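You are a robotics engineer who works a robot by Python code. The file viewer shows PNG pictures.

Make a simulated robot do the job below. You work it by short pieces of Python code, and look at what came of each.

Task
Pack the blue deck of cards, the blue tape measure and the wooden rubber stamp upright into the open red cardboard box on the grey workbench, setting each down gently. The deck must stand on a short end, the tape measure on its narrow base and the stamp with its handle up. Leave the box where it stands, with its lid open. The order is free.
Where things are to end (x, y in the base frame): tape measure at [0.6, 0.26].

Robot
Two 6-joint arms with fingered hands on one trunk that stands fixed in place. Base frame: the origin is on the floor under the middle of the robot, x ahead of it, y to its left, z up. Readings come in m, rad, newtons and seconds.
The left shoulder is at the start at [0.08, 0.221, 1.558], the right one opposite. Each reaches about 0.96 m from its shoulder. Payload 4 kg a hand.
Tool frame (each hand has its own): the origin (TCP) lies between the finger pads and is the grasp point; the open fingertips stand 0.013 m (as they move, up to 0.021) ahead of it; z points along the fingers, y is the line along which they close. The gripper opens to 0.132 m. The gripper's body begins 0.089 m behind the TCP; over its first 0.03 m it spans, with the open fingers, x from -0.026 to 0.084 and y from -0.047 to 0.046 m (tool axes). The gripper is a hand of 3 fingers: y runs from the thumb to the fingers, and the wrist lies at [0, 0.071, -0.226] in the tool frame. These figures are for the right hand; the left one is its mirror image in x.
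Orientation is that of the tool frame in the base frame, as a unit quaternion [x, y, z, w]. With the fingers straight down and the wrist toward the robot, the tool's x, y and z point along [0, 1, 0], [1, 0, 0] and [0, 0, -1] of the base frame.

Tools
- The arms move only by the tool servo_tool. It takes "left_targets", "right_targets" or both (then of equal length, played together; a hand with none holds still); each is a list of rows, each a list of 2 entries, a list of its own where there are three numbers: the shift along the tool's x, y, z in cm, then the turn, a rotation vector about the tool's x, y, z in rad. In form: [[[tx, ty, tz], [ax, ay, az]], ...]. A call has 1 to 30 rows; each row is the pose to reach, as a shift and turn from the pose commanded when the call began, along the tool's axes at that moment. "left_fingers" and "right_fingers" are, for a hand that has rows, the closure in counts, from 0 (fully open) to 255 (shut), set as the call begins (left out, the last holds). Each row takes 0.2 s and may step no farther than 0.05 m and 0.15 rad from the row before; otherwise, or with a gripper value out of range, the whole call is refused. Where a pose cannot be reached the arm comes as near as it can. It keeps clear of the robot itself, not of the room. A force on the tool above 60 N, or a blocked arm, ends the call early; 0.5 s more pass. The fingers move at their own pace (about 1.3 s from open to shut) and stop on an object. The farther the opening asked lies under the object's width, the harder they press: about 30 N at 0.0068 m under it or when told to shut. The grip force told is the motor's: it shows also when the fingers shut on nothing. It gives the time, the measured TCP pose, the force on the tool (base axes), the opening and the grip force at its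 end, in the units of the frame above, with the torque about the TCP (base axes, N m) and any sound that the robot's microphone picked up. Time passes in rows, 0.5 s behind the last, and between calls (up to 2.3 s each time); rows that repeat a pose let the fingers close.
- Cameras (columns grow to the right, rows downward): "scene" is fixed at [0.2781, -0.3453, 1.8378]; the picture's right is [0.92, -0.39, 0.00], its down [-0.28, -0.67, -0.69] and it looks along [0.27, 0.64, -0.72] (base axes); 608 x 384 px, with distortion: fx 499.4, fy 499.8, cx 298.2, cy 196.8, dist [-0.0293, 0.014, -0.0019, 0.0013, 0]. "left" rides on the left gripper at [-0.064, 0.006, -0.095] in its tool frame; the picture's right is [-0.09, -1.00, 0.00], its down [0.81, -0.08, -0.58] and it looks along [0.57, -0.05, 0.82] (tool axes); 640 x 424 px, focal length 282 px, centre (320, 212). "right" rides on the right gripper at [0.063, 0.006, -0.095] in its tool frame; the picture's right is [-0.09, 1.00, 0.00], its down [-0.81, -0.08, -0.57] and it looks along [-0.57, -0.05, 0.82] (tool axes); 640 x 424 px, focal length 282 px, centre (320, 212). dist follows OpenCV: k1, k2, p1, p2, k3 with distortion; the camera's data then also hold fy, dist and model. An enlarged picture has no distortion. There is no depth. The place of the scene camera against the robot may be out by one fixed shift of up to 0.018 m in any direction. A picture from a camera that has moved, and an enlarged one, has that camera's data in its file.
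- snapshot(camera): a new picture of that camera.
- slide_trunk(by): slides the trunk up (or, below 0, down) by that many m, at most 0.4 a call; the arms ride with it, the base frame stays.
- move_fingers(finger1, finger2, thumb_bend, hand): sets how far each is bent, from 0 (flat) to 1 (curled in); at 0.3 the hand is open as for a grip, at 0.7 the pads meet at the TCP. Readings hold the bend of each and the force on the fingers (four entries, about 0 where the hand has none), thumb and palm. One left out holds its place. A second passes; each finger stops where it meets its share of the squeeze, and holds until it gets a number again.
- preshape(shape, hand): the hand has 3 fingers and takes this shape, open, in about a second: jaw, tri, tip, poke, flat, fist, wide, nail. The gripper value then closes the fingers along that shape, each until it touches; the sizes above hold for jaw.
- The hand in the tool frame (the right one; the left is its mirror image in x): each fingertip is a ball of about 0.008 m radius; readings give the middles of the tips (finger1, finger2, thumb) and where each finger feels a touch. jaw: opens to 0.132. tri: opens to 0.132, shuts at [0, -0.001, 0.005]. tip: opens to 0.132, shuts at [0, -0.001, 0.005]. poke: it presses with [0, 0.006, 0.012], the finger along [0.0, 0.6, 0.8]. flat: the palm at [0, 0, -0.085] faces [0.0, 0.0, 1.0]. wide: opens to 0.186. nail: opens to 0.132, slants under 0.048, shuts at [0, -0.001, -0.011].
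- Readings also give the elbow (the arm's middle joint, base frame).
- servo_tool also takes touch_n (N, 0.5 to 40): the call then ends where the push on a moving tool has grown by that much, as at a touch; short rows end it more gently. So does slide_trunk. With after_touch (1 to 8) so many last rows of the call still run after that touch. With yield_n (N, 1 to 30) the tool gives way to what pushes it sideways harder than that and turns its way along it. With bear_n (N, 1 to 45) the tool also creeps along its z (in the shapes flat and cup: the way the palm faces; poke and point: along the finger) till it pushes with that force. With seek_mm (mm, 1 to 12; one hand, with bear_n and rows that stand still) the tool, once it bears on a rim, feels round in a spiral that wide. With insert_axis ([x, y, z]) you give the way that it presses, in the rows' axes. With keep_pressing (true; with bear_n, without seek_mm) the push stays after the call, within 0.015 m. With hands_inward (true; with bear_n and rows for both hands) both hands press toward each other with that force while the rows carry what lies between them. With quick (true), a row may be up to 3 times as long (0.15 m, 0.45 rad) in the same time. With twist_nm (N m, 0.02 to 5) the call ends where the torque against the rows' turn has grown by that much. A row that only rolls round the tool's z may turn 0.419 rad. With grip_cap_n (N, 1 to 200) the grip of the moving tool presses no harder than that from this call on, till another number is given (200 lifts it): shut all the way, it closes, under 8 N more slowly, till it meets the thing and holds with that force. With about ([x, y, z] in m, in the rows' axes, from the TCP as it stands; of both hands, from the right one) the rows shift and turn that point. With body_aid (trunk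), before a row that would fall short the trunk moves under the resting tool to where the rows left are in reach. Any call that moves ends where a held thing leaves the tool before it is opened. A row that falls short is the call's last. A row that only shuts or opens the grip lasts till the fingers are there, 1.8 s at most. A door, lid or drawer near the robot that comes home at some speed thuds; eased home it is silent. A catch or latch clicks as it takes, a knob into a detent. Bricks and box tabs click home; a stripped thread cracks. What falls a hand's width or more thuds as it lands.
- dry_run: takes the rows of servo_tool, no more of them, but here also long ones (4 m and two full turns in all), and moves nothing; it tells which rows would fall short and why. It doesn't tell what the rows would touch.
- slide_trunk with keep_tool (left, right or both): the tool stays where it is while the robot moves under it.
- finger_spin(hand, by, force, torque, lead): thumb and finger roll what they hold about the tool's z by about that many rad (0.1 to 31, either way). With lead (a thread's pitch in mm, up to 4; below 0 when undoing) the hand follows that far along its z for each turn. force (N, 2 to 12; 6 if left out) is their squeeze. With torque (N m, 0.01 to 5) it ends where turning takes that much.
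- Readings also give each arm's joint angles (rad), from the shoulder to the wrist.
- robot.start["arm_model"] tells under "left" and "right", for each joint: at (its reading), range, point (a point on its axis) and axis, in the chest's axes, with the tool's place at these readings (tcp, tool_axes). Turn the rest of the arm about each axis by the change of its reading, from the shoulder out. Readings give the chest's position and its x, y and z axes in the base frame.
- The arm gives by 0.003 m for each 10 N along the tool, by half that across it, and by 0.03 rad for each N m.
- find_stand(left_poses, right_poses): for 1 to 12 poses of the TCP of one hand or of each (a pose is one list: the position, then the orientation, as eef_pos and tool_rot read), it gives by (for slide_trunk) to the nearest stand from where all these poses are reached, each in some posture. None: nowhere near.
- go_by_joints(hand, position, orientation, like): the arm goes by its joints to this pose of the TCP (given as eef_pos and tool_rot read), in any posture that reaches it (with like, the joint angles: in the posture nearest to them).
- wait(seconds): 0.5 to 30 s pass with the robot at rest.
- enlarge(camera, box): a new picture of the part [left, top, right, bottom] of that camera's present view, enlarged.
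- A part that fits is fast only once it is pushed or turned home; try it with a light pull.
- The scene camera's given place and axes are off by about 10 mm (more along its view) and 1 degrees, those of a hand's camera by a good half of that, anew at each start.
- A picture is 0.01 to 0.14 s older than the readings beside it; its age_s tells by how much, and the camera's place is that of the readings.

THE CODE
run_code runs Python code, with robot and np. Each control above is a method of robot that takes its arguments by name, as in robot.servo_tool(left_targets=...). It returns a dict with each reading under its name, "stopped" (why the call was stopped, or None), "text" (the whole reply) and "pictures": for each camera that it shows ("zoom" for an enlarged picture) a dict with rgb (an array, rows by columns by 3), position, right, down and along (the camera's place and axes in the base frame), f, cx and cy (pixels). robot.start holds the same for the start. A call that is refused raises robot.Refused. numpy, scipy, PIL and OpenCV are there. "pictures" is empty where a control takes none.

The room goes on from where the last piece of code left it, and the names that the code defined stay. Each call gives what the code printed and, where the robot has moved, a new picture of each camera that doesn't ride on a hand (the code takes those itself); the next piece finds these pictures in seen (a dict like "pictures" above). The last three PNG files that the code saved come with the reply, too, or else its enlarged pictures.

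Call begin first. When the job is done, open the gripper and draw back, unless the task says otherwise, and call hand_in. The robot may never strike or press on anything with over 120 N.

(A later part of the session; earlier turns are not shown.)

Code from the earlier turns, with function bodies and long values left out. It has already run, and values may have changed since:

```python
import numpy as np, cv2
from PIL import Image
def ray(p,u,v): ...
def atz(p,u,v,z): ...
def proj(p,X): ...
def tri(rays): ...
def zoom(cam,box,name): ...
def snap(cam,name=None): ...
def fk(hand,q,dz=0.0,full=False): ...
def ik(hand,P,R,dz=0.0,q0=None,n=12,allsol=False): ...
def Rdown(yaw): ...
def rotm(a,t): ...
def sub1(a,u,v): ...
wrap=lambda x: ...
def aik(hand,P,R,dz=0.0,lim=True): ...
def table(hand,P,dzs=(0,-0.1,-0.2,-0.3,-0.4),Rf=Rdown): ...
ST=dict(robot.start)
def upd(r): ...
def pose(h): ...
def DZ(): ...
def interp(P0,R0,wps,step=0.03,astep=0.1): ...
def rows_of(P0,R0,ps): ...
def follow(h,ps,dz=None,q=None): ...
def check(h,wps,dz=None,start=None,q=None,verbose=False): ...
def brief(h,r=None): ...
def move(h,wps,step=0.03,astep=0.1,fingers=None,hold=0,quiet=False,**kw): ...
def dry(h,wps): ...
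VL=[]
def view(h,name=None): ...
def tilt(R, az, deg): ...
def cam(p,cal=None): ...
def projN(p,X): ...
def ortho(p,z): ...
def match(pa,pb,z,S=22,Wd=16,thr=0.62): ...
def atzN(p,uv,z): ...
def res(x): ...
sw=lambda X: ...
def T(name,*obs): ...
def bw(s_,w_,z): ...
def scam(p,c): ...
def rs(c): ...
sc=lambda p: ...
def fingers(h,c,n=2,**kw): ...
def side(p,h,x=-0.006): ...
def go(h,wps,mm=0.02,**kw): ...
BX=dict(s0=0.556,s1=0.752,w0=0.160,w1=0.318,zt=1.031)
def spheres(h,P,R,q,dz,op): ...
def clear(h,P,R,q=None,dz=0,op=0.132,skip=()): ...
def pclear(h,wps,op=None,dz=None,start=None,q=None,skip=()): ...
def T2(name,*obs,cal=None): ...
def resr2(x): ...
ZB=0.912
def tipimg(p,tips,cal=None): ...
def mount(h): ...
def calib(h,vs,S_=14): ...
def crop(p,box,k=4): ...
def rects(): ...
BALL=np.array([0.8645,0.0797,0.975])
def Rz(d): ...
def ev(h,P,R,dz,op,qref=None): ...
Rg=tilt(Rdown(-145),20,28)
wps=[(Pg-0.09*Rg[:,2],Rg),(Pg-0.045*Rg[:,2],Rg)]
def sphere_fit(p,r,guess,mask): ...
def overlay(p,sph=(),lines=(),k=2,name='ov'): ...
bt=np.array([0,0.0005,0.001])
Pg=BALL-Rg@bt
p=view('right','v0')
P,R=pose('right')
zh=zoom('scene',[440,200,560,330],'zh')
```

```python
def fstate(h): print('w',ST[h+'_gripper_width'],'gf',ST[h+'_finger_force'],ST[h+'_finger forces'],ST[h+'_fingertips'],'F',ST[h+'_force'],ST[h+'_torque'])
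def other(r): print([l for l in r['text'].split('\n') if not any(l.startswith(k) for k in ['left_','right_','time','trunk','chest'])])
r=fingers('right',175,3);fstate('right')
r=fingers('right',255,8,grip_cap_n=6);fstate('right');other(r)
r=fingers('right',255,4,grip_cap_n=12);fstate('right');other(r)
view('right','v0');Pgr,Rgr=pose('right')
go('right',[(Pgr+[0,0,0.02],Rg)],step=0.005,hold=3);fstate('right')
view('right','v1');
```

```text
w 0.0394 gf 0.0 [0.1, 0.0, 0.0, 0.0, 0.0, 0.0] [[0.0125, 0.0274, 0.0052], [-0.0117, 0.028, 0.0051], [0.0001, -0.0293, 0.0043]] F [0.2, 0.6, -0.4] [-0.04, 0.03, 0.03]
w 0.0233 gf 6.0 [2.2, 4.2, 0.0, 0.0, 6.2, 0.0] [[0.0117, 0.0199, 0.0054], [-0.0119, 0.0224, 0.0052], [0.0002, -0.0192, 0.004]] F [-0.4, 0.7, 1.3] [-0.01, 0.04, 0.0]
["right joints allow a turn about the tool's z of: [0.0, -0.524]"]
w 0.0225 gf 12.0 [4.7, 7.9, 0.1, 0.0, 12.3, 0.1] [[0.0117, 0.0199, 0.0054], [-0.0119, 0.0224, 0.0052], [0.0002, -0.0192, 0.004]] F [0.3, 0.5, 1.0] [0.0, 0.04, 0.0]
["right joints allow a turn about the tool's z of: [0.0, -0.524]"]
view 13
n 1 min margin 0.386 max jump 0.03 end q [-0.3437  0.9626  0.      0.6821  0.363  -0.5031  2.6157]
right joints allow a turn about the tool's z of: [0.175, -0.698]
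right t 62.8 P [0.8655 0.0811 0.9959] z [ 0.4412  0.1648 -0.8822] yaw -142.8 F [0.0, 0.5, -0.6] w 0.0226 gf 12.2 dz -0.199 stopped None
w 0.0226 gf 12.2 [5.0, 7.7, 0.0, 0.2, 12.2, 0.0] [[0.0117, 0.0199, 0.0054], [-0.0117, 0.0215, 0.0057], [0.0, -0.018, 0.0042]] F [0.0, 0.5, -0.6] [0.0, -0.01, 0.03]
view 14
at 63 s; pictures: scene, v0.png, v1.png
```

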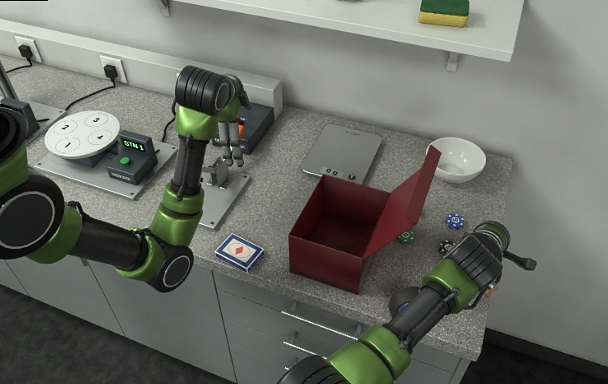

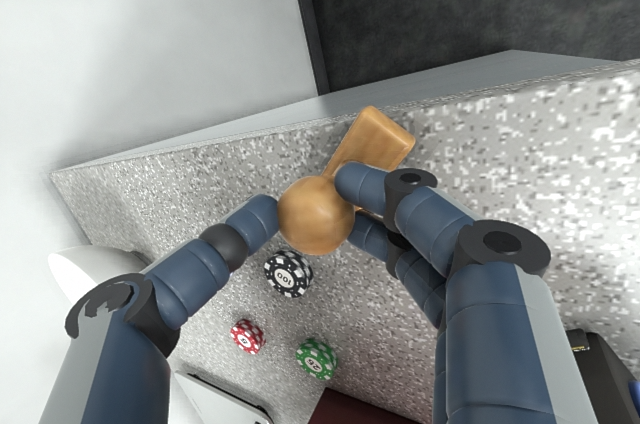

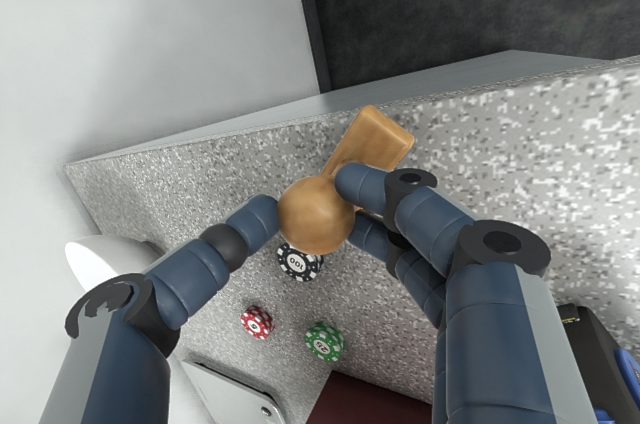

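```python
HELD={'left':[],'right':[]}
_sph=spheres
def spheres(h,P,R,q,dz,op): return _sph(h,P,R,q,dz,op)+[('held',P+R@c,r) for c,r in HELD[h]]
HELD['right']=[(Rgr.T@(np.array([0.863+dx,0.079+dy,0.922])-Pgr),0.009) for dx in(-0.009,0.009) for dy in(-0.024,0,0.024)]
btm=Rgr.T@(BALL-Pgr);print(btm)
Rp=Rz(40)@Rgr;Pp=bw(0.703,0.208,0.977)-Rp@btm
wps=[([0.86,0.07,1.12],Rgr),([0.84,0.06,1.30],Rgr),(bw(0.67,0.23,1.30),Rp),(bw(0.67,0.22,1.13),Rp)]
if pclear('right',wps,skip=('bench',))>0.02:
    go('right',wps,step=0.02,hold=2);fstate('right');view('right','v0')
```

```text
[-0.0001  0.0011  0.001 ]
n 29 min margin 0.154 max jump 0.07 end q [-0.676   0.8595  0.      1.2854  0.5729 -1.1019  2.496 ]
[(0.0416, 'flap', 'held'), (0.0436, 'leftw', 'held'), (0.0486, 'lid', 'wrist'), (0.0724, 'rightw', 'held')]
n 29 min margin 0.154 max jump 0.07 end q [-0.676   0.8595  0.      1.2854  0.5729 -1.1019  2.496 ]
right joints allow a turn about the tool's z of: [0.175, -1.745]
right joints allow a turn about the tool's z of: [0.349, -1.92]
right t 72.7 P [0.6303 0.3172 1.1294] z [ 0.2391  0.4118 -0.8793] yaw -103.4 F [-0.2, -0.2, -0.6] w 0.0223 gf 12.1 dz -0.198 stopped None
w 0.0223 gf 12.1 [5.1, 8.0, 0.0, 0.0, 12.1, 0.0] [[0.0111, 0.0193, 0.0041], [-0.0123, 0.0213, 0.0052], [0.0003, -0.0185, 0.0038]] F [-0.2, -0.2, -0.6] [0.03, 0.02, 0.01]
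view 15
at 73 s; pictures: scene, v0.png
```

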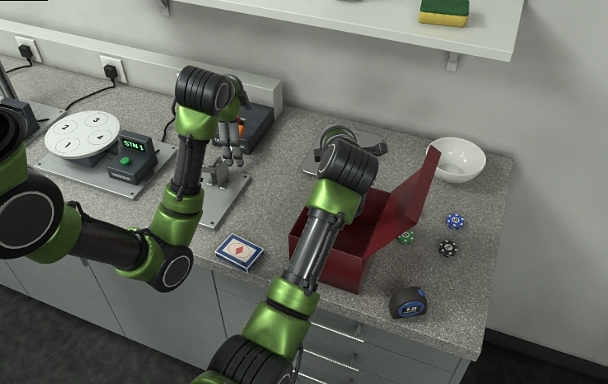

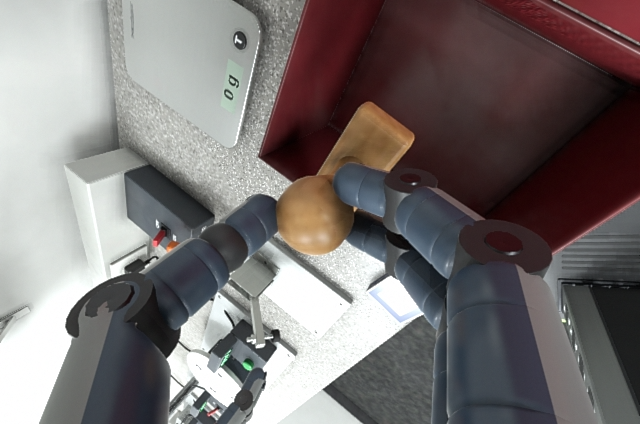

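```python
def boxlines():
    b=BX;c=[(b['s0'],b['w0']),(b['s1'],b['w0']),(b['s1'],b['w1']),(b['s0'],b['w1'])];L=[]
    for i in range(4):
        for z in [ZB+0.002,b['zt']]: L.append((bw(*c[i],z),bw(*c[(i+1)%4],z)))
        L.append((bw(*c[i],ZB),bw(*c[i],b['zt'])))
    return L
overlay(VL[-1],lines=boxlines(),name='v0')
wps=[(bw(0.69,0.213,1.04),Rp),(Pp+[0,0,0.012],Rp)]
if pclear('right',wps,skip=('bench',))>0.008:
    go('right',wps,step=0.01,hold=2,touch_n=5);fstate('right');view('right','v1');overlay(VL[-1],lines=boxlines(),name='v1')
```

```text
n 6 min margin 0.542 max jump 0.1 end q [-0.7006  0.8423  0.      0.8926  0.739  -0.7602  2.2082]
[(0.0139, 'leftw', 'held'), (0.0218, 'back', 'fing'), (0.0276, 'lid', 'cam'), (0.0309, 'rightw', 'cam')]
n 6 min margin 0.542 max jump 0.1 end q [-0.7006  0.8423  0.      0.8926  0.739  -0.7602  2.2082]
right joints allow a turn about the tool's z of: [0.349, -0.873]
right t 79.1 P [0.6452 0.3498 0.9904] z [ 0.2346  0.4014 -0.8853] yaw -103.6 F [0.0, 0.3, -0.5] w 0.0224 gf 11.8 dz -0.198 stopped None
w 0.0224 gf 11.8 [5.2, 7.8, 0.1, 0.0, 11.8, 0.1] [[0.0111, 0.0193, 0.0041], [-0.0123, 0.0213, 0.0052], [0.0003, -0.0185, 0.0038]] F [0.0, 0.3, -0.5] [0.01, -0.01, 0.01]
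view 16
at 79 s; pictures: scene, v0.png, v1.png
```

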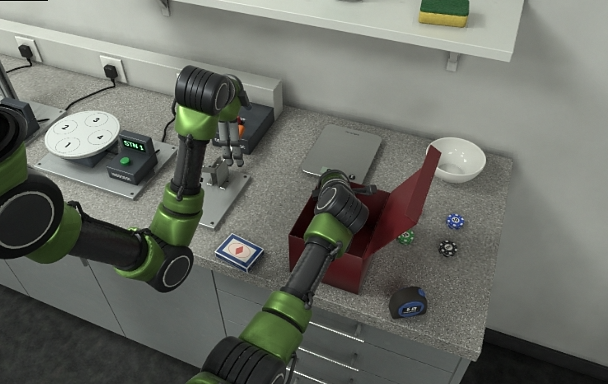

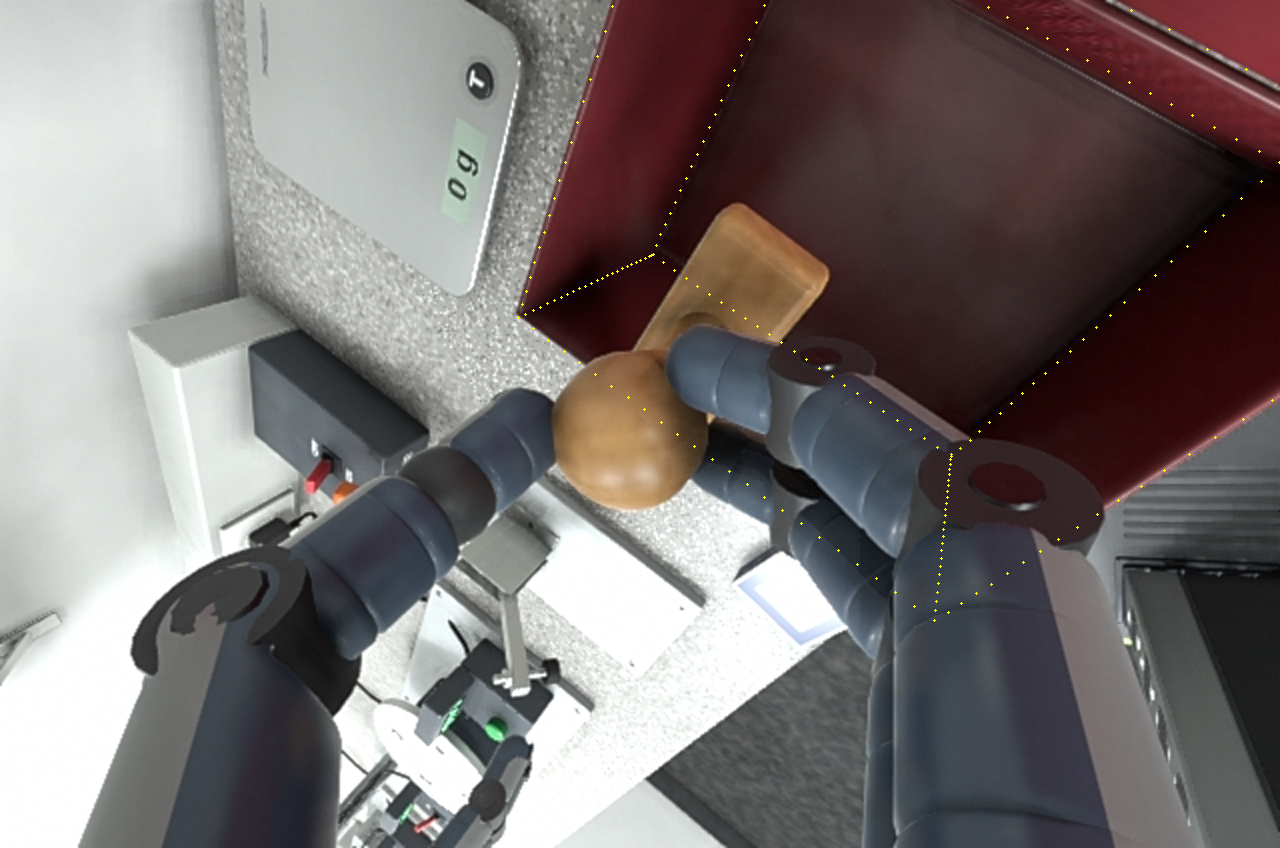

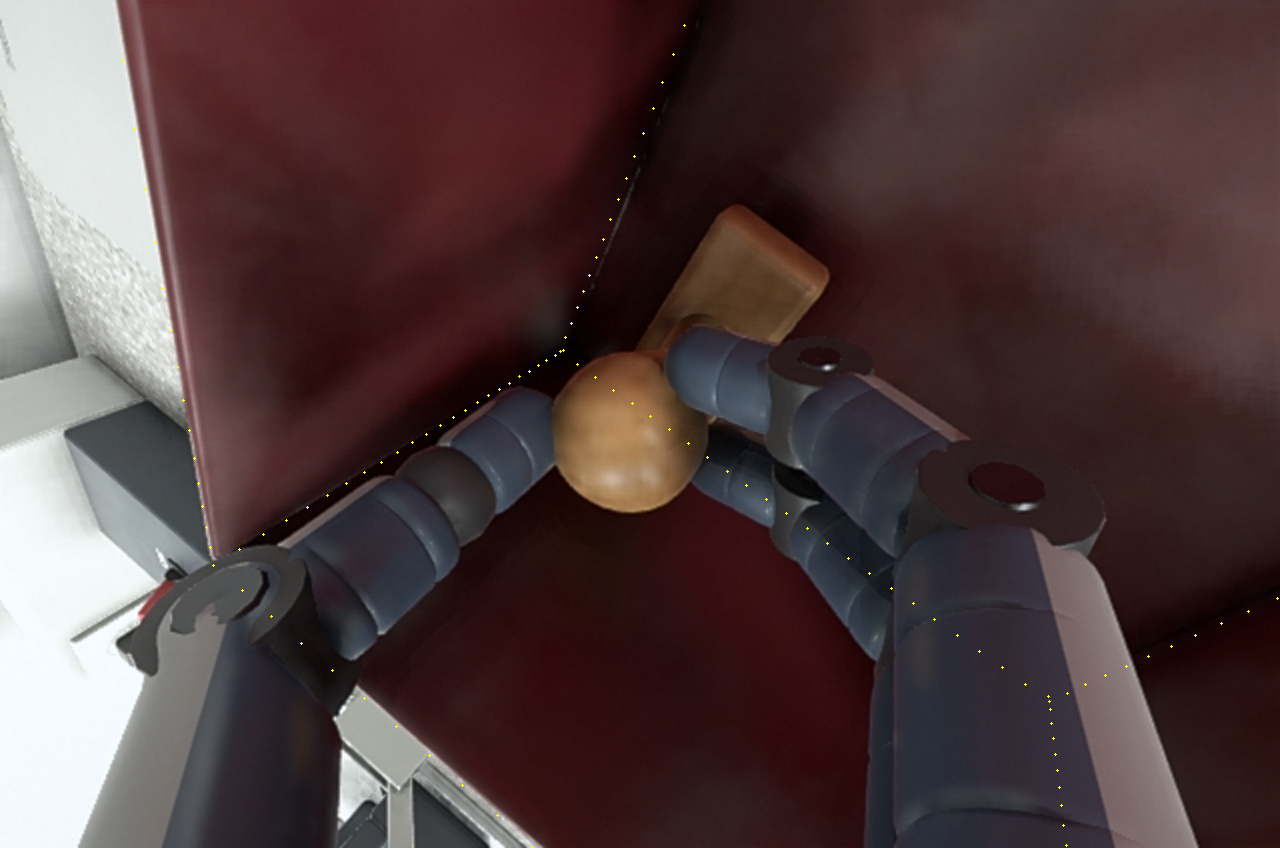

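```python
r=move('right',[(Pp+[0,0,-0.006],Rp)],step=0.001,touch_n=2.0);fstate('right')
r=upd(robot.wait(seconds=0.6));fstate('right');print(pose('right')[0],Pp)
view('right','v0');
```

```text
right joints allow a turn about the tool's z of: [0.349, -0.698] | stopped in row 13 (right hand): the force on the tool changed by as much as was asked; the commanded pose now lies on the row's line, as far along as the tool got
right t 82.3 P [0.6446 0.3517 0.9821] z [ 0.2299  0.4064 -0.8843] yaw -103.2 F [-0.1, 0.1, 0.2] w 0.0231 gf 11.8 dz -0.198 stopped stopped in row 13 (right hand): the force on the tool changed by as much as was asked; the commanded pose now lies on the row's line, as far along as the tool got
w 0.0231 gf 11.8 [5.1, 8.3, 0.0, 0.0, 12.4, 0.1] [[0.0111, 0.0193, 0.0041], [-0.0123, 0.0213, 0.0052], [0.0003, -0.0185, 0.0038]] F [-0.1, 0.1, 0.2] [0.03, 0.02, 0.03]
w 0.0231 gf 12.0 [5.1, 8.3, 0.0, 0.0, 12.3, 0.0] [[0.0111, 0.0193, 0.0041], [-0.0123, 0.0213, 0.0052], [0.0003, -0.0185, 0.0038]] F [0.2, 0.0, 0.8] [0.02, -0.02, -0.02]
[0.6447 0.3517 0.9821] [0.6442 0.3506 0.9784]
view 17
at 83 s; pictures: scene, v0.png
```

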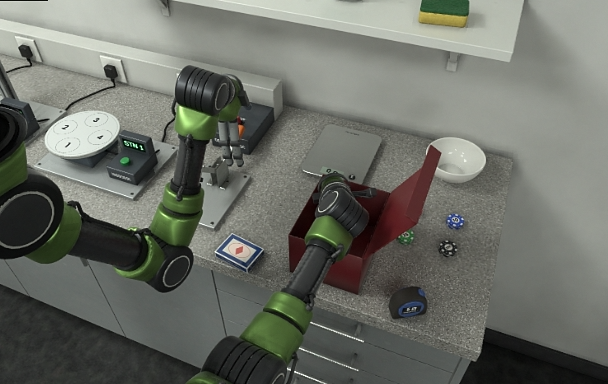

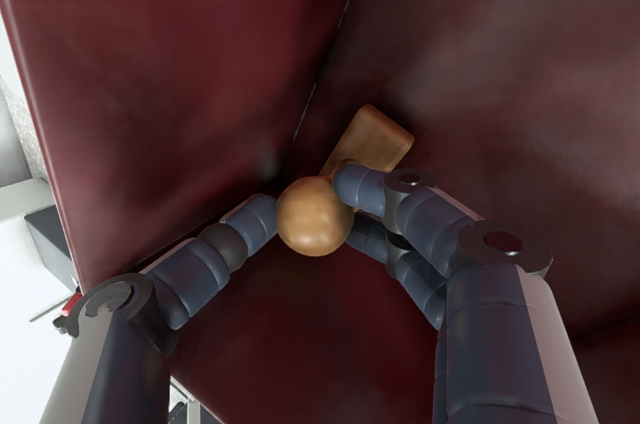

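```python
def nudge(h,d,n=4,**kw):
    P,R=pose(h);row=[(R.T@np.array(d)*100).tolist(),[0,0,0]]
    r=upd(robot.servo_tool(**{h+'_targets':[row]*n},**kw));print(pose(h)[0],r['stopped']);fstate(h);return r
nudge('right',[0,0,-0.001]);view('right','v0');
```

```text
[0.6447 0.3513 0.9817] None
w 0.0231 gf 12.0 [5.2, 8.1, 0.1, 0.0, 12.7, 0.0] [[0.0111, 0.0193, 0.0041], [-0.0123, 0.0213, 0.0052], [0.0003, -0.0185, 0.0038]] F [0.8, -0.2, 1.5] [0.04, -0.01, -0.02]
view 18
at 84 s; pictures: scene, v0.png
```

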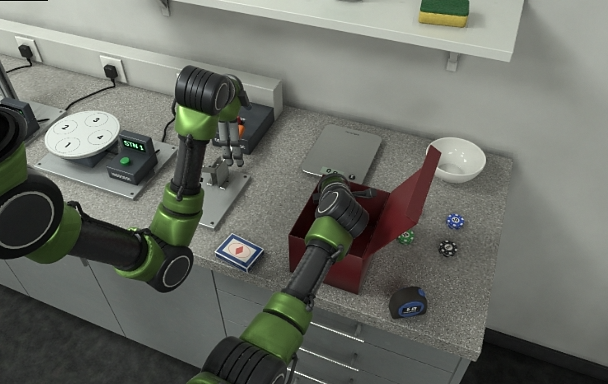

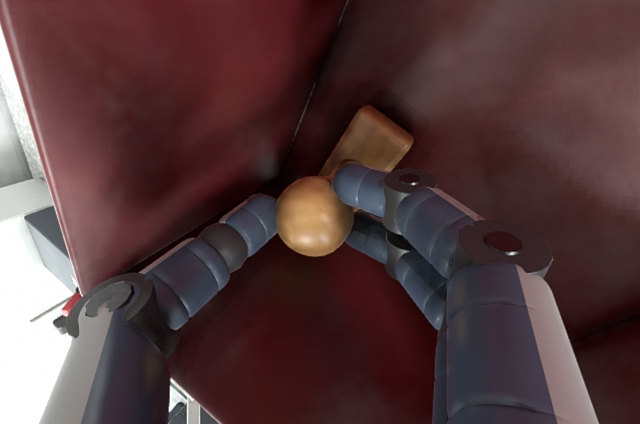

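```python
HELD['right']=[]
r=fingers('right',168,5);fstate('right');other(r);view('right','v0')
P,R=pose('right')
wps=[(P-0.035*R[:,2],R),(P-0.035*R[:,2]+bw(-0.01,0.008,0.10),R)]
if pclear('right',wps)>0.005:
    go('right',wps,step=0.01,hold=2);view('right','v1')
```

```text
w 0.0449 gf 0.0 [0.1, 0.0, 0.0, 0.1, 0.0, 0.0] [[0.0115, 0.0301, 0.0048], [-0.0121, 0.0312, 0.0052], [-0.0006, -0.0319, 0.0041]] F [0.0, 0.7, 0.4] [-0.03, 0.01, 0.01]
["right joints allow a turn about the tool's z of: [0.349, -0.698]"]
view 19
n 6 min margin 0.544 max jump 0.08 end q [-0.6762  0.8574  0.      1.227   0.5928 -1.0531  2.458 ]
[(0.0214, 'back', 'fing'), (0.0222, 'leftw', 'fing'), (0.0282, 'lid', 'cam'), (0.0342, 'rightw', 'cam')]
n 6 min margin 0.544 max jump 0.08 end q [-0.6762  0.8574  0.      1.227   0.5928 -1.0531  2.458 ]
right joints allow a turn about the tool's z of: [0.349, -1.571]
right t 89.2 P [0.6351 0.3239 1.1098] z [ 0.2301  0.4082 -0.8834] yaw -103.2 F [-1.0, 0.5, -0.5] w 0.0449 gf 0.1 dz -0.198 stopped None
view 20
at 89 s; pictures: scene, v0.png, v1.png
```

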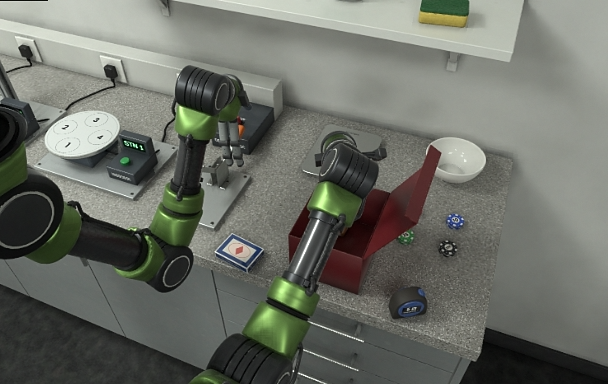

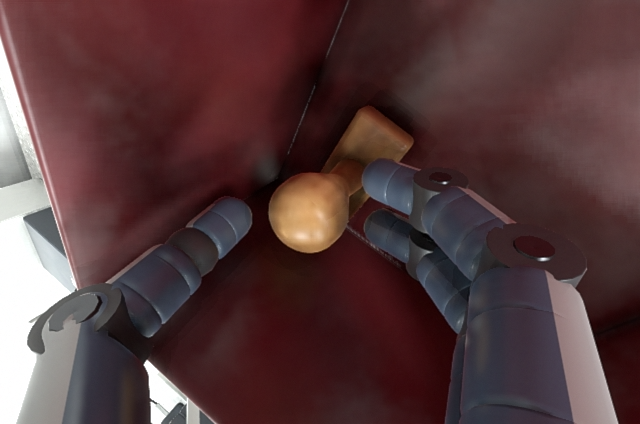

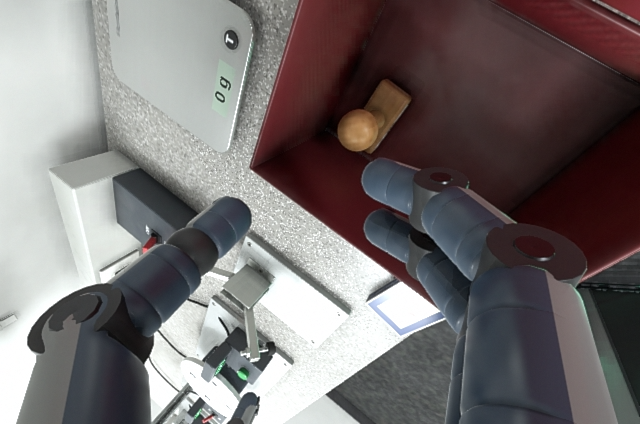

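```python
STAMP=T2('stamp ball',(19,309,212),(20,358,130))
P,R=pose('right')
wps=[(bw(0.60,0.22,1.15),R),(bw(0.45,0.28,1.16),tilt(Rdown(-120),35,22)),([0.60,-0.15,1.15],tilt(Rdown(-135),0,20)),([0.55,-0.33,1.12],tilt(Rdown(-150),-10,20))]
if pclear('right',wps)>0.02: go('right',wps)
TC=np.array([0.6907,0.0935,0.950])  # tip level on the disc
for lean in [0,6,10,14]:
  for dz in [-0.05,-0.12,-0.2]:
    Rg=tilt(Rdown(-102.5),77.5,lean);print(lean,dz,ev('left',TC-Rg@[0,0,0.005],Rg,dz,0.07))
for lean in [0,6,10]:
  for dz in [0,-0.12]:
    Rp=tilt(Rdown(135),-45,lean);print('place',lean,dz,ev('left',np.array([0.6,0.26,0.953])-Rp@[0,0,0.005],Rp,dz,0.058),aik('left',np.array([0.6,0.26,0.958]),Rp,dz))
```

```text
stamp ball [0.6469 0.3521 0.9762] sw [0.7064 0.2085 0.9762] [0.3 0.3]
n 26 min margin 0.183 max jump 0.13 end q [ 0.3745  0.3738  0.      2.3012  0.5961 -1.7821  2.5672]
[(0.0597, 'flap', 'cam'), (0.0827, 'front', 'fing'), (0.0835, 'leftw', 'fing'), (0.0849, 'lid', 'cam')]
n 26 min margin 0.183 max jump 0.13 end q [ 0.3745  0.3738  0.      2.3012  0.5961 -1.7821  2.5672]
right joints allow a turn about the tool's z of: [0.524, -0.524]
right t 95.8 P [ 0.5504 -0.3315  1.1228] z [ 0.3404 -0.06   -0.9384] yaw -148.1 F [-0.1, -0.5, 0.7] w 0.0445 gf 0.0 dz -0.199 stopped None
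0 -0.05 m=0.50 q4=0.61 q7=-1.39 [(0.0123, 'lid', 'flange'), (0.0174, 'flap', 'flange')]
0 -0.12 m=0.30 q4=0.91 q7=-1.55 [(0.0123, 'lid', 'flange'), (0.0174, 'flap', 'flange')]
0 -0.2 m=0.14 q4=1.10 q7=-1.69 [(0.0123, 'lid', 'flange'), (0.0174, 'flap', 'flange')]
6 -0.05 m=0.47 q4=0.51 q7=-1.31 [(0.0246, 'lid', 'flange'), (0.0255, 'bench', 'fing')]
6 -0.12 m=0.30 q4=0.86 q7=-1.51 [(0.0246, 'lid', 'flange'), (0.0255, 'bench', 'fing')]
6 -0.2 m=0.15 q4=1.07 q7=-1.68 [(0.0246, 'lid', 'flange'), (0.0255, 'bench', 'fing')]
10 -0.05 m=0.34 q4=0.38 q7=-1.24 [(0.0224, 'bench', 'fing'), (0.0229, 'bfront', 'fing')]
10 -0.12 m=0.30 q4=0.82 q7=-1.48 [(0.0224, 'bench', 'fing'), (0.0229, 'bfront', 'fing')]
10 -0.2 m=0.16 q4=1.04 q7=-1.66 [(0.0224, 'bench', 'fing'), (0.0229, 'bfront', 'fing')]
14 -0.05 unreach
14 -0.12 m=0.30 q4=0.77 q7=-1.45 [(0.0195, 'bench', 'fing'), (0.0198, 'bfront', 'fing')]
14 -0.2 m=0.16 q4=1.01 q7=-1.64 [(0.0195, 'bench', 'fing'), (0.0198, 'bfront', 'fing')]
place 0 0 m=0.77 q4=1.35 q7=2.08 [(0.0137, 'rightw', 'prox'), (0.0166, 'leftw', 'prox')] [(array([ 0.1879,  0.2626,  0.    ,  1.3536, -2.5447,  1.2381, -1.0628]), np.float64(0.31767753460094683)), (array([ 0.1879,  0.2626,  0.    ,  1.3536,  0.5969, -1.2381,  2.0787]), np.float64(0.7689950533689247))]
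place 0 -0.12 m=0.49 q4=1.66 q7=2.27 [(0.0137, 'rightw', 'prox'), (0.0166, 'leftw', 'prox')] [(array([ 0.1879,  0.2969,  0.    ,  1.6575, -2.5807,  1.522 , -0.875 ]), np.float64(0.281610010924755)), (array([ 0.1879,  0.2969,  0.    ,  1.6575,  0.5608, -1.522 ,  2.2666]), np.float64(0.48510947272974025))]
place 6 0 m=0.80 q4=1.38 q7=2.00 [(0.0117, 'leftw', 'prox'), (0.0191, 'rightw', 'prox')] [(array([ 0.2291,  0.2277,  0.    ,  1.3763, -2.4291,  1.2062, -1.1395]), np.float64(0.43327953882199965)), (array([ 0.2291,  0.2277,  0.    ,  1.3763,  0.7125, -1.2062,  2.002 ]), np.float64(0.8009560405079932))]
place 6 -0.12 m=0.54 q4=1.69 q7=2.22 [(0.0117, 'leftw', 'prox'), (0.0191, 'rightw', 'prox')] [(array([ 0.2291,  0.2582,  0.    ,  1.6864, -2.4807,  1.4706, -0.9183]), np.float64(0.3816685030592786)), (array([ 0.2291,  0.2582,  0.    ,  1.6864,  0.6609, -1.4706,  2.2233]), np.float64(0.536524859708708))]
place 10 0 m=0.82 q4=1.38 q7=1.94 [(0.0088, 'leftw', 'prox'), (0.0216, 'front', 'body')] [(array([ 0.2568,  0.2073,  0.    ,  1.3831, -2.3477,  1.1878, -1.1965]), np.float64(0.5145957411076632)), (array([ 0.2568,  0.2073,  0.    ,  1.3831,  0.7938, -1.1878,  1.9451]), np.float64(0.8193336929898776))]
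place 10 -0.12 m=0.57 q4=1.70 q7=2.19 [(0.0088, 'leftw', 'prox'), (0.0216, 'front', 'body')] [(array([ 0.2568,  0.2336,  0.    ,  1.6992, -2.4109,  1.4367, -0.9525]), np.float64(0.4514310655563345)), (array([ 0.2568,  0.2336,  0.    ,  1.6992,  0.7307, -1.4367,  2.1891]), np.float64(0.5704564038561382))]
at 96 s; pictures: scene
```

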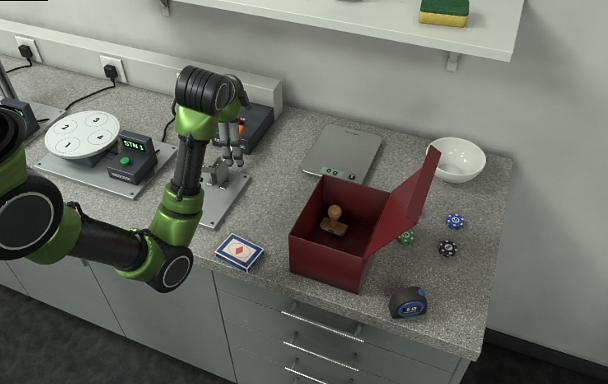

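```python
r=upd(robot.slide_trunk(by=0.08));brief('left');brief('right')
Rg=tilt(Rdown(-102.5),77.5,6);Pg=TC-Rg@[0,0,0.005];xt=Rdown(-102.5)[:,0];yt=Rdown(-102.5)[:,1]
for dx,dy,dh in [(0,0,0.05),(0.015,0,0.05),(0.015,0.01,0.05),(0.025,0.01,0.05),(0,0.05,0.05),(0.015,0.05,0.05),(0.0,0.1,0.06)]:
    for le in [6,14]:
        R_=tilt(Rdown(-102.5),77.5,le)
        print(dx,dy,dh,le,ev('left',Pg+dx*xt+dy*yt+[0,0,dh],R_,DZ(),0.08))
```

```text
left t 97.3 P [0.4895 0.5185 1.2117] z [ 0.2326  0.2002 -0.9517] yaw -121.4 F [-0.3, -0.3, -0.3] w 0.1305 gf 0.1 dz -0.119 stopped None
right t 97.3 P [ 0.5499 -0.3312  1.2003] z [ 0.3413 -0.0583 -0.9381] yaw -148.1 F [-0.3, 0.2, 0.6] w 0.0445 gf 0.0 dz -0.119 stopped None
0 0 0.05 6 m=0.20 q4=1.00 q7=-1.62 [(0.0015, 'flap', 'flange'), (0.0015, 'lid', 'flange')]
0 0 0.05 14 m=0.21 q4=0.93 q7=-1.57 [(0.0129, 'lid', 'body'), (0.022, 'flap', 'flange')]
0.015 0 0.05 6 m=0.24 q4=0.90 q7=-1.58 [(0.0081, 'flap', 'flange'), (0.0081, 'lid', 'flange')]
0.015 0 0.05 14 m=0.24 q4=0.81 q7=-1.53 [(0.0229, 'lid', 'body'), (0.0267, 'flap', 'flange')]
0.015 0.01 0.05 6 m=0.23 q4=0.88 q7=-1.57 [(0.0157, 'flap', 'flange'), (0.0157, 'lid', 'flange')]
0.015 0.01 0.05 14 m=0.24 q4=0.80 q7=-1.52 [(0.0282, 'lid', 'body'), (0.0317, 'flap', 'body')]
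0.025 0.01 0.05 6 m=0.26 q4=0.80 q7=-1.54 [(0.0196, 'lid', 'cam'), (0.0211, 'flap', 'flange')]
0.025 0.01 0.05 14 m=0.26 q4=0.70 q7=-1.48 [(0.0339, 'lid', 'cam'), (0.0368, 'flap', 'body')]
0 0.05 0.05 6 m=0.17 q4=0.94 q7=-1.54 [(0.0369, 'lid', 'body'), (0.0401, 'flap', 'body')]
0 0.05 0.05 14 m=0.17 q4=0.85 q7=-1.50 [(0.052, 'lid', 'body'), (0.0536, 'flap', 'body')]
0.015 0.05 0.05 6 m=0.21 q4=0.82 q7=-1.50 [(0.043, 'lid', 'body'), (0.0445, 'flap', 'body')]
0.015 0.05 0.05 14 m=0.21 q4=0.71 q7=-1.45 [(0.0568, 'lid', 'body'), (0.0573, 'flap', 'body')]
0.0 0.1 0.06 6 m=0.13 q4=0.87 q7=-1.47 [(0.0774, 'flap', 'body'), (0.0774, 'lid', 'body')]
0.0 0.1 0.06 14 m=0.13 q4=0.74 q7=-1.42 [(0.094, 'flap', 'body'), (0.094, 'lid', 'body')]
at 97 s; pictures: scene
```

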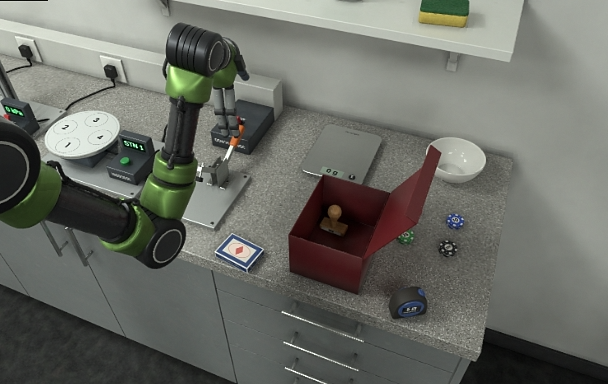

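```python
R14=tilt(Rdown(-102.5),77.5,14)
A_=Pg+0.015*xt+0.08*yt+[0,0,0.055]
wps=[([0.47,0.33,1.17],tilt(Rdown(-125),20,15)),([0.50,0.15,1.12],tilt(Rdown(-130),10,12)),([0.62,0.0,1.06],tilt(Rdown(-115),50,12)),(A_,R14)]
if pclear('left',wps,op=0.08)>0.03:
    go('left',wps,fingers=100,hold=2);p=view('left','v0')
def tapelines(C,az,zb):
    a=np.radians(az);u=np.array([np.cos(a),np.sin(a),0]);v=np.array([-np.sin(a),np.cos(a),0]);C=np.array([C[0],C[1],zb]);L=[]
    c=[C+u*i*0.0335+v*j*0.0165 for i,j in[(-1,-1),(1,-1),(1,1),(-1,1)]]
    for i in range(4): L.append((c[i],c[(i+1)%4]))
    for j in(-1,1):
        cc=[C-0.002*u+v*j*0.0195+[0,0,0.035]+0.024*(u*np.cos(t)+np.array([0,0,1])*np.sin(t)) for t in np.linspace(0,2*np.pi,13)]
        L+=[(cc[i],cc[i]) for i in range(12)]
    return L
overlay(VL[-1],lines=boxlines()+tapelines([0.6931,0.0943],-12.5,ZB),name='v0')
```

```text
n 24 min margin 0.08 max jump 0.33 end q [-0.5163  0.94    0.      0.6347 -0.9217 -1.8131 -1.3952]
[(0.0524, 'lid', 'fing'), (0.0757, 'rightw', 'fing'), (0.077, 'front', 'fing'), (0.0771, 'flap', 'body')]
n 24 min margin 0.08 max jump 0.33 end q [-0.5163  0.94    0.      0.6347 -0.9217 -1.8131 -1.3952]
left joints allow a turn about the tool's z of: [1.571, -0.175]
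left t 104.0 P [0.6894 0.0121 1.0111] z [ 0.05    0.2402 -0.9694] yaw -102.4 F [0.0, 0.2, -0.6] w 0.08 gf 0.1 dz -0.119 stopped None
view 21
at 104 s; pictures: scene, v0.png
```

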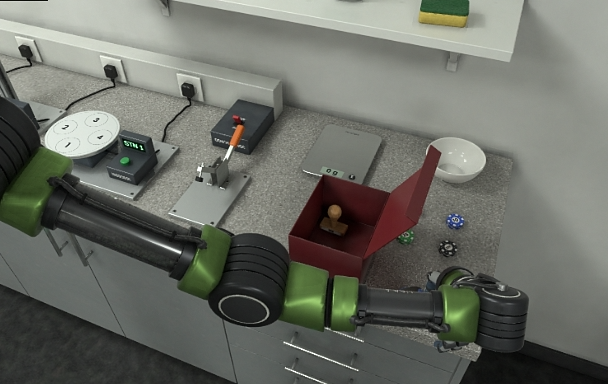

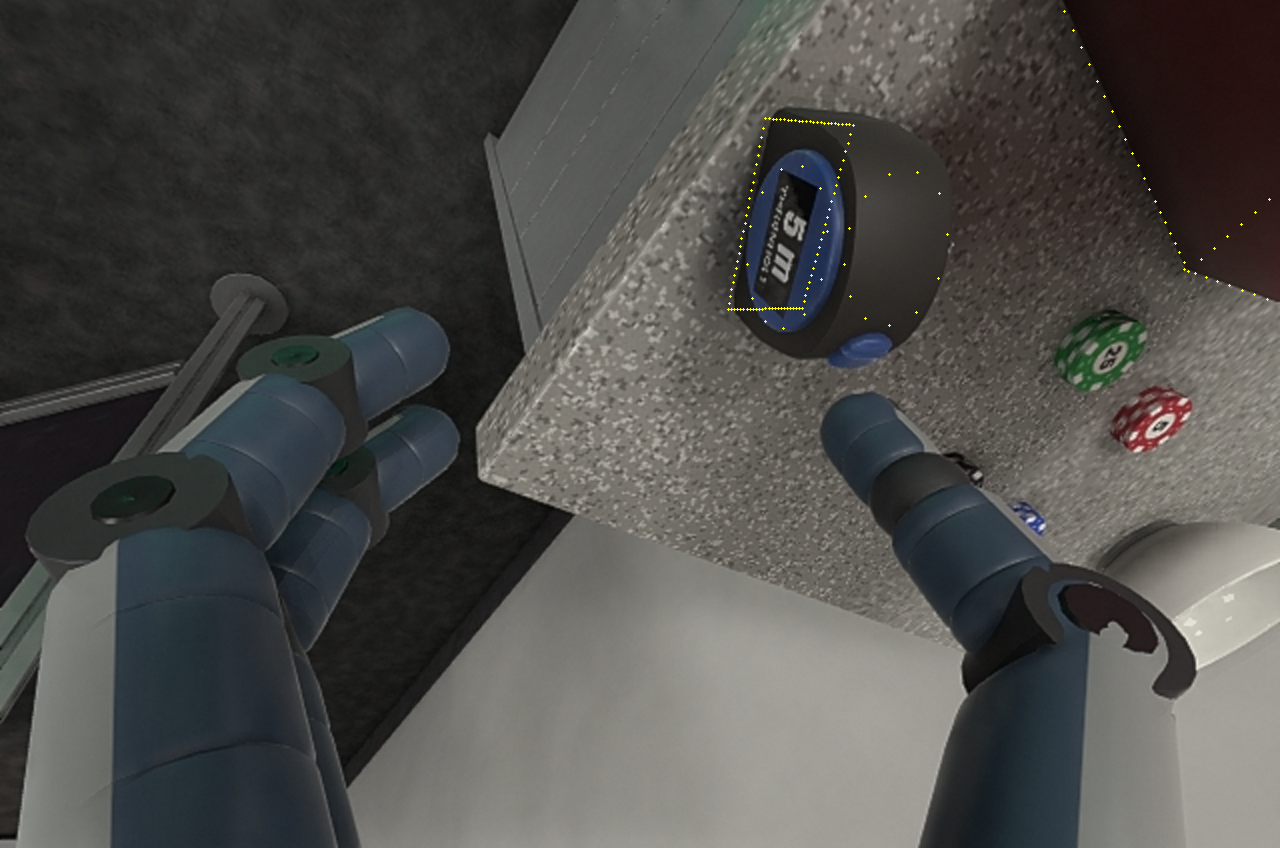

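```python
B_=Pg+0.012*xt+0.006*yt+[0,0,0.042]
wps=[(Pg+0.015*xt+0.03*yt+[0,0,0.046],R14),(B_,R14)]
if pclear('left',wps,op=0.08)>0.015:
    go('left',wps,step=0.012,hold=2,touch_n=4);p=view('left','v0')
    overlay(VL[-1],lines=boxlines()+tapelines([0.6931,0.0943],-12.5,ZB),name='v0')
    zoom('scene',[330,190,540,350],'zh');
```

```text
n 3 min margin 0.209 max jump 0.06 end q [-0.408   0.8319  0.      0.8044 -0.9431 -1.7629 -1.5119]
[(0.028, 'lid', 'body'), (0.0339, 'flap', 'flange'), (0.0604, 'bench', 'fing'), (0.0607, 'bfront', 'fing')]
n 3 min margin 0.209 max jump 0.06 end q [-0.408   0.8319  0.      0.8044 -0.9431 -1.7629 -1.5119]
left joints allow a turn about the tool's z of: [1.396, -0.524]
left t 107.7 P [0.6989 0.0862 0.9949] z [ 0.052   0.2378 -0.9699] yaw -102.5 F [-0.4, 0.4, 0.5] w 0.08 gf 0.0 dz -0.119 stopped None
view 22
at 108 s; pictures: scene, v0.png, zh.png
```

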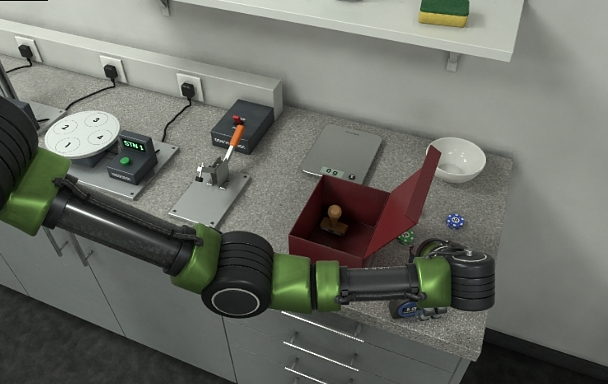

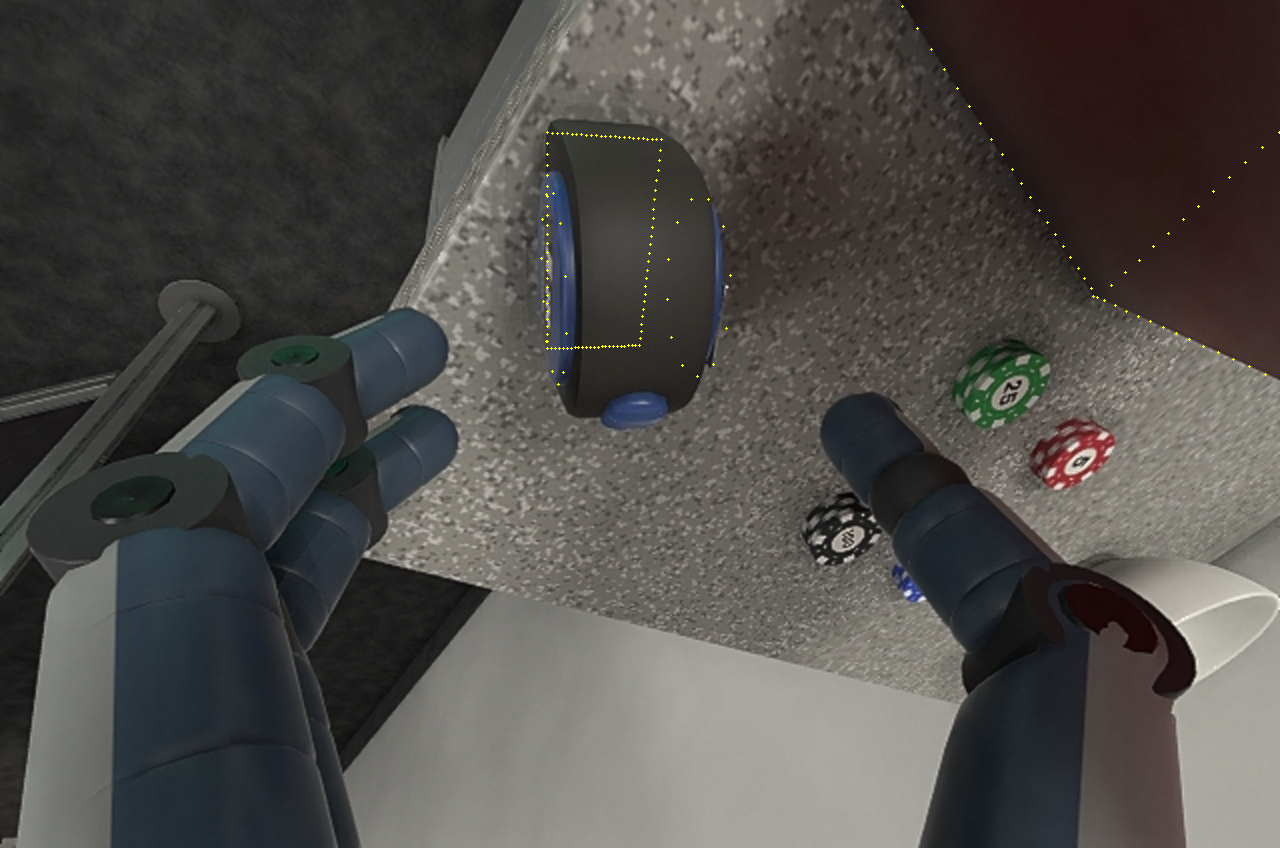

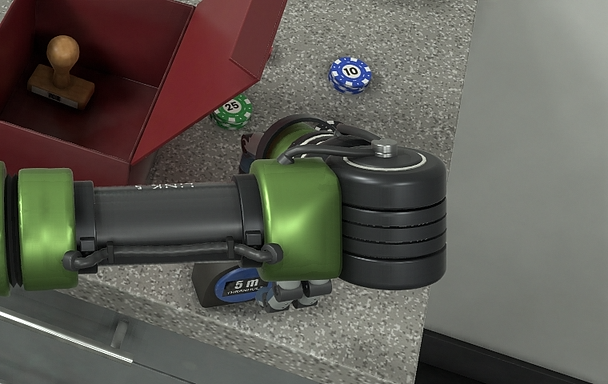

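```python
TC=np.array([0.6900,0.0933,0.950]);Pg=TC-Rg@[0,0,0.005]
wps=[(Pg+0.004*xt+0.002*yt+[0,0,0.015],tilt(Rdown(-102.5),77.5,9)),(Pg,Rg)]
if pclear('left',wps,op=0.08)>0.015:
    go('left',wps,step=0.008,astep=0.03,hold=2,touch_n=4);p=view('left','v0')
    zoom('scene',[370,240,480,340],'zh');
```

```text
n 2 min margin 0.276 max jump 0.09 end q [-0.3572  0.7557  0.      0.8677 -0.8025 -1.7074 -1.5119]
[(0.0246, 'lid', 'flange'), (0.0249, 'bench', 'fing'), (0.025, 'bfront', 'fing'), (0.0334, 'flap', 'flange')]
n 2 min margin 0.276 max jump 0.09 end q [-0.3572  0.7557  0.      0.8677 -0.8025 -1.7074 -1.5119]
left joints allow a turn about the tool's z of: [1.396, -0.698]
left t 110.5 P [0.6886 0.091  0.9569] z [ 0.0192  0.1024 -0.9946] yaw -102.4 F [-0.1, -0.3, 0.0] w 0.08 gf 0.1 dz -0.119 stopped None
view 23
at 111 s; pictures: scene, v0.png, zh.png
```

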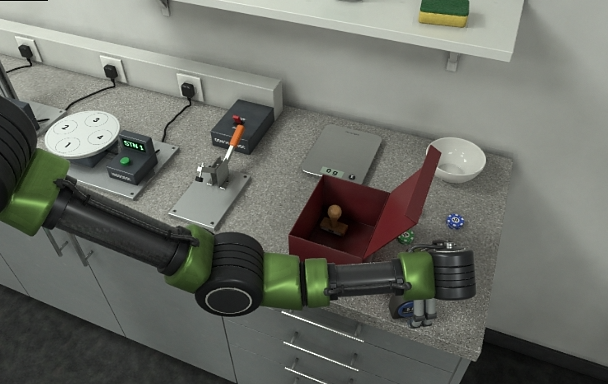

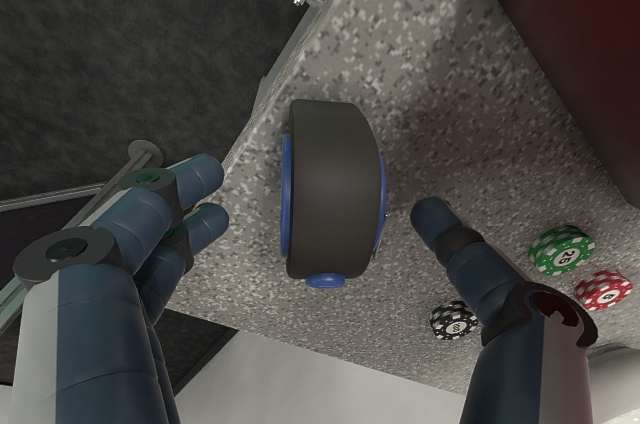

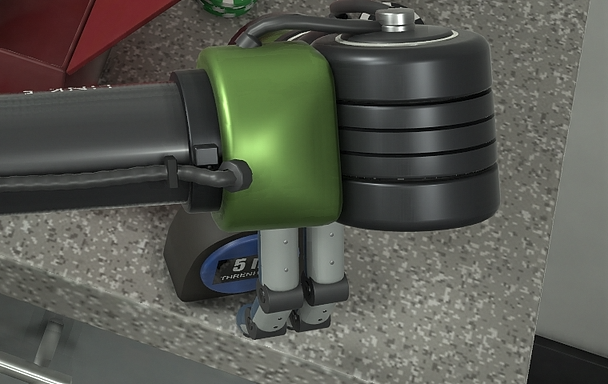

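```python
P,R=pose('left');nudge('left',Pg-P,n=3)
r=fingers('left',155,4);fstate('left');view('left','v0')
r=fingers('left',255,8,grip_cap_n=6);fstate('left')
r=fingers('left',255,4,grip_cap_n=25);fstate('left');other(r)
view('left','v1');Pgr,Rgr=pose('left');print(Pgr)
go('left',[(Pgr+[0,0,0.012]+0.004*yt,Rgr)],step=0.004,hold=3);fstate('left');view('left','v2');
```

```text
[0.6913 0.0915 0.9546] None
w 0.08 gf 0.1 [0.0, 0.0, 0.0, 0.0, 0.0, 0.0] [[-0.0114, 0.0478, 0.0057], [0.012, 0.0477, 0.0051], [0.0, -0.049, 0.0045]] F [0.8, -0.3, 0.3] [0.01, 0.03, 0.0]
w 0.0516 gf 0.0 [0.0, 0.1, 0.0, 0.0, 0.1, 0.0] [[-0.0118, 0.0341, 0.0051], [0.0123, 0.0343, 0.0046], [-0.0003, -0.0343, 0.0041]] F [0.3, 0.5, 0.4] [-0.02, 0.0, 0.01]
view 24
w 0.0292 gf 6.1 [2.7, 2.7, 0.0, 0.1, 5.2, 0.0] [[-0.0119, 0.022, 0.0052], [0.012, 0.0216, 0.0055], [-0.0002, -0.023, 0.0045]] F [-0.5, -0.2, 0.6] [-0.04, 0.01, 0.01]
w 0.0291 gf 25.1 [12.1, 12.3, 0.0, 0.0, 24.1, 0.1] [[-0.0119, 0.022, 0.0052], [0.012, 0.0216, 0.0055], [0.0001, -0.0212, 0.0027]] F [0.1, 0.5, 0.2] [-0.01, 0.01, -0.02]
["left joints allow a turn about the tool's z of: [1.396, -0.698]"]
view 25
[0.6891 0.0925 0.954 ]
n 1 min margin 0.271 max jump 0.02 end q [-0.3641  0.7563  0.      0.8987 -0.8052 -1.7364 -1.5327]
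left joints allow a turn about the tool's z of: [1.396, -0.698]
left t 118.0 P [0.6903 0.0889 0.9655] z [ 0.0213  0.1021 -0.9945] yaw -102.5 F [0.7, -0.4, -2.9] w 0.0291 gf 25.0 dz -0.119 stopped None
w 0.0291 gf 25.0 [12.2, 12.2, 0.1, 0.0, 24.2, 0.0] [[-0.0119, 0.022, 0.0052], [0.012, 0.0216, 0.0055], [0.0001, -0.0212, 0.0027]] F [0.7, -0.4, -2.9] [0.02, 0.04, 0.01]
view 26
at 118 s; pictures: scene, v0.png, v1.png, v2.png
```

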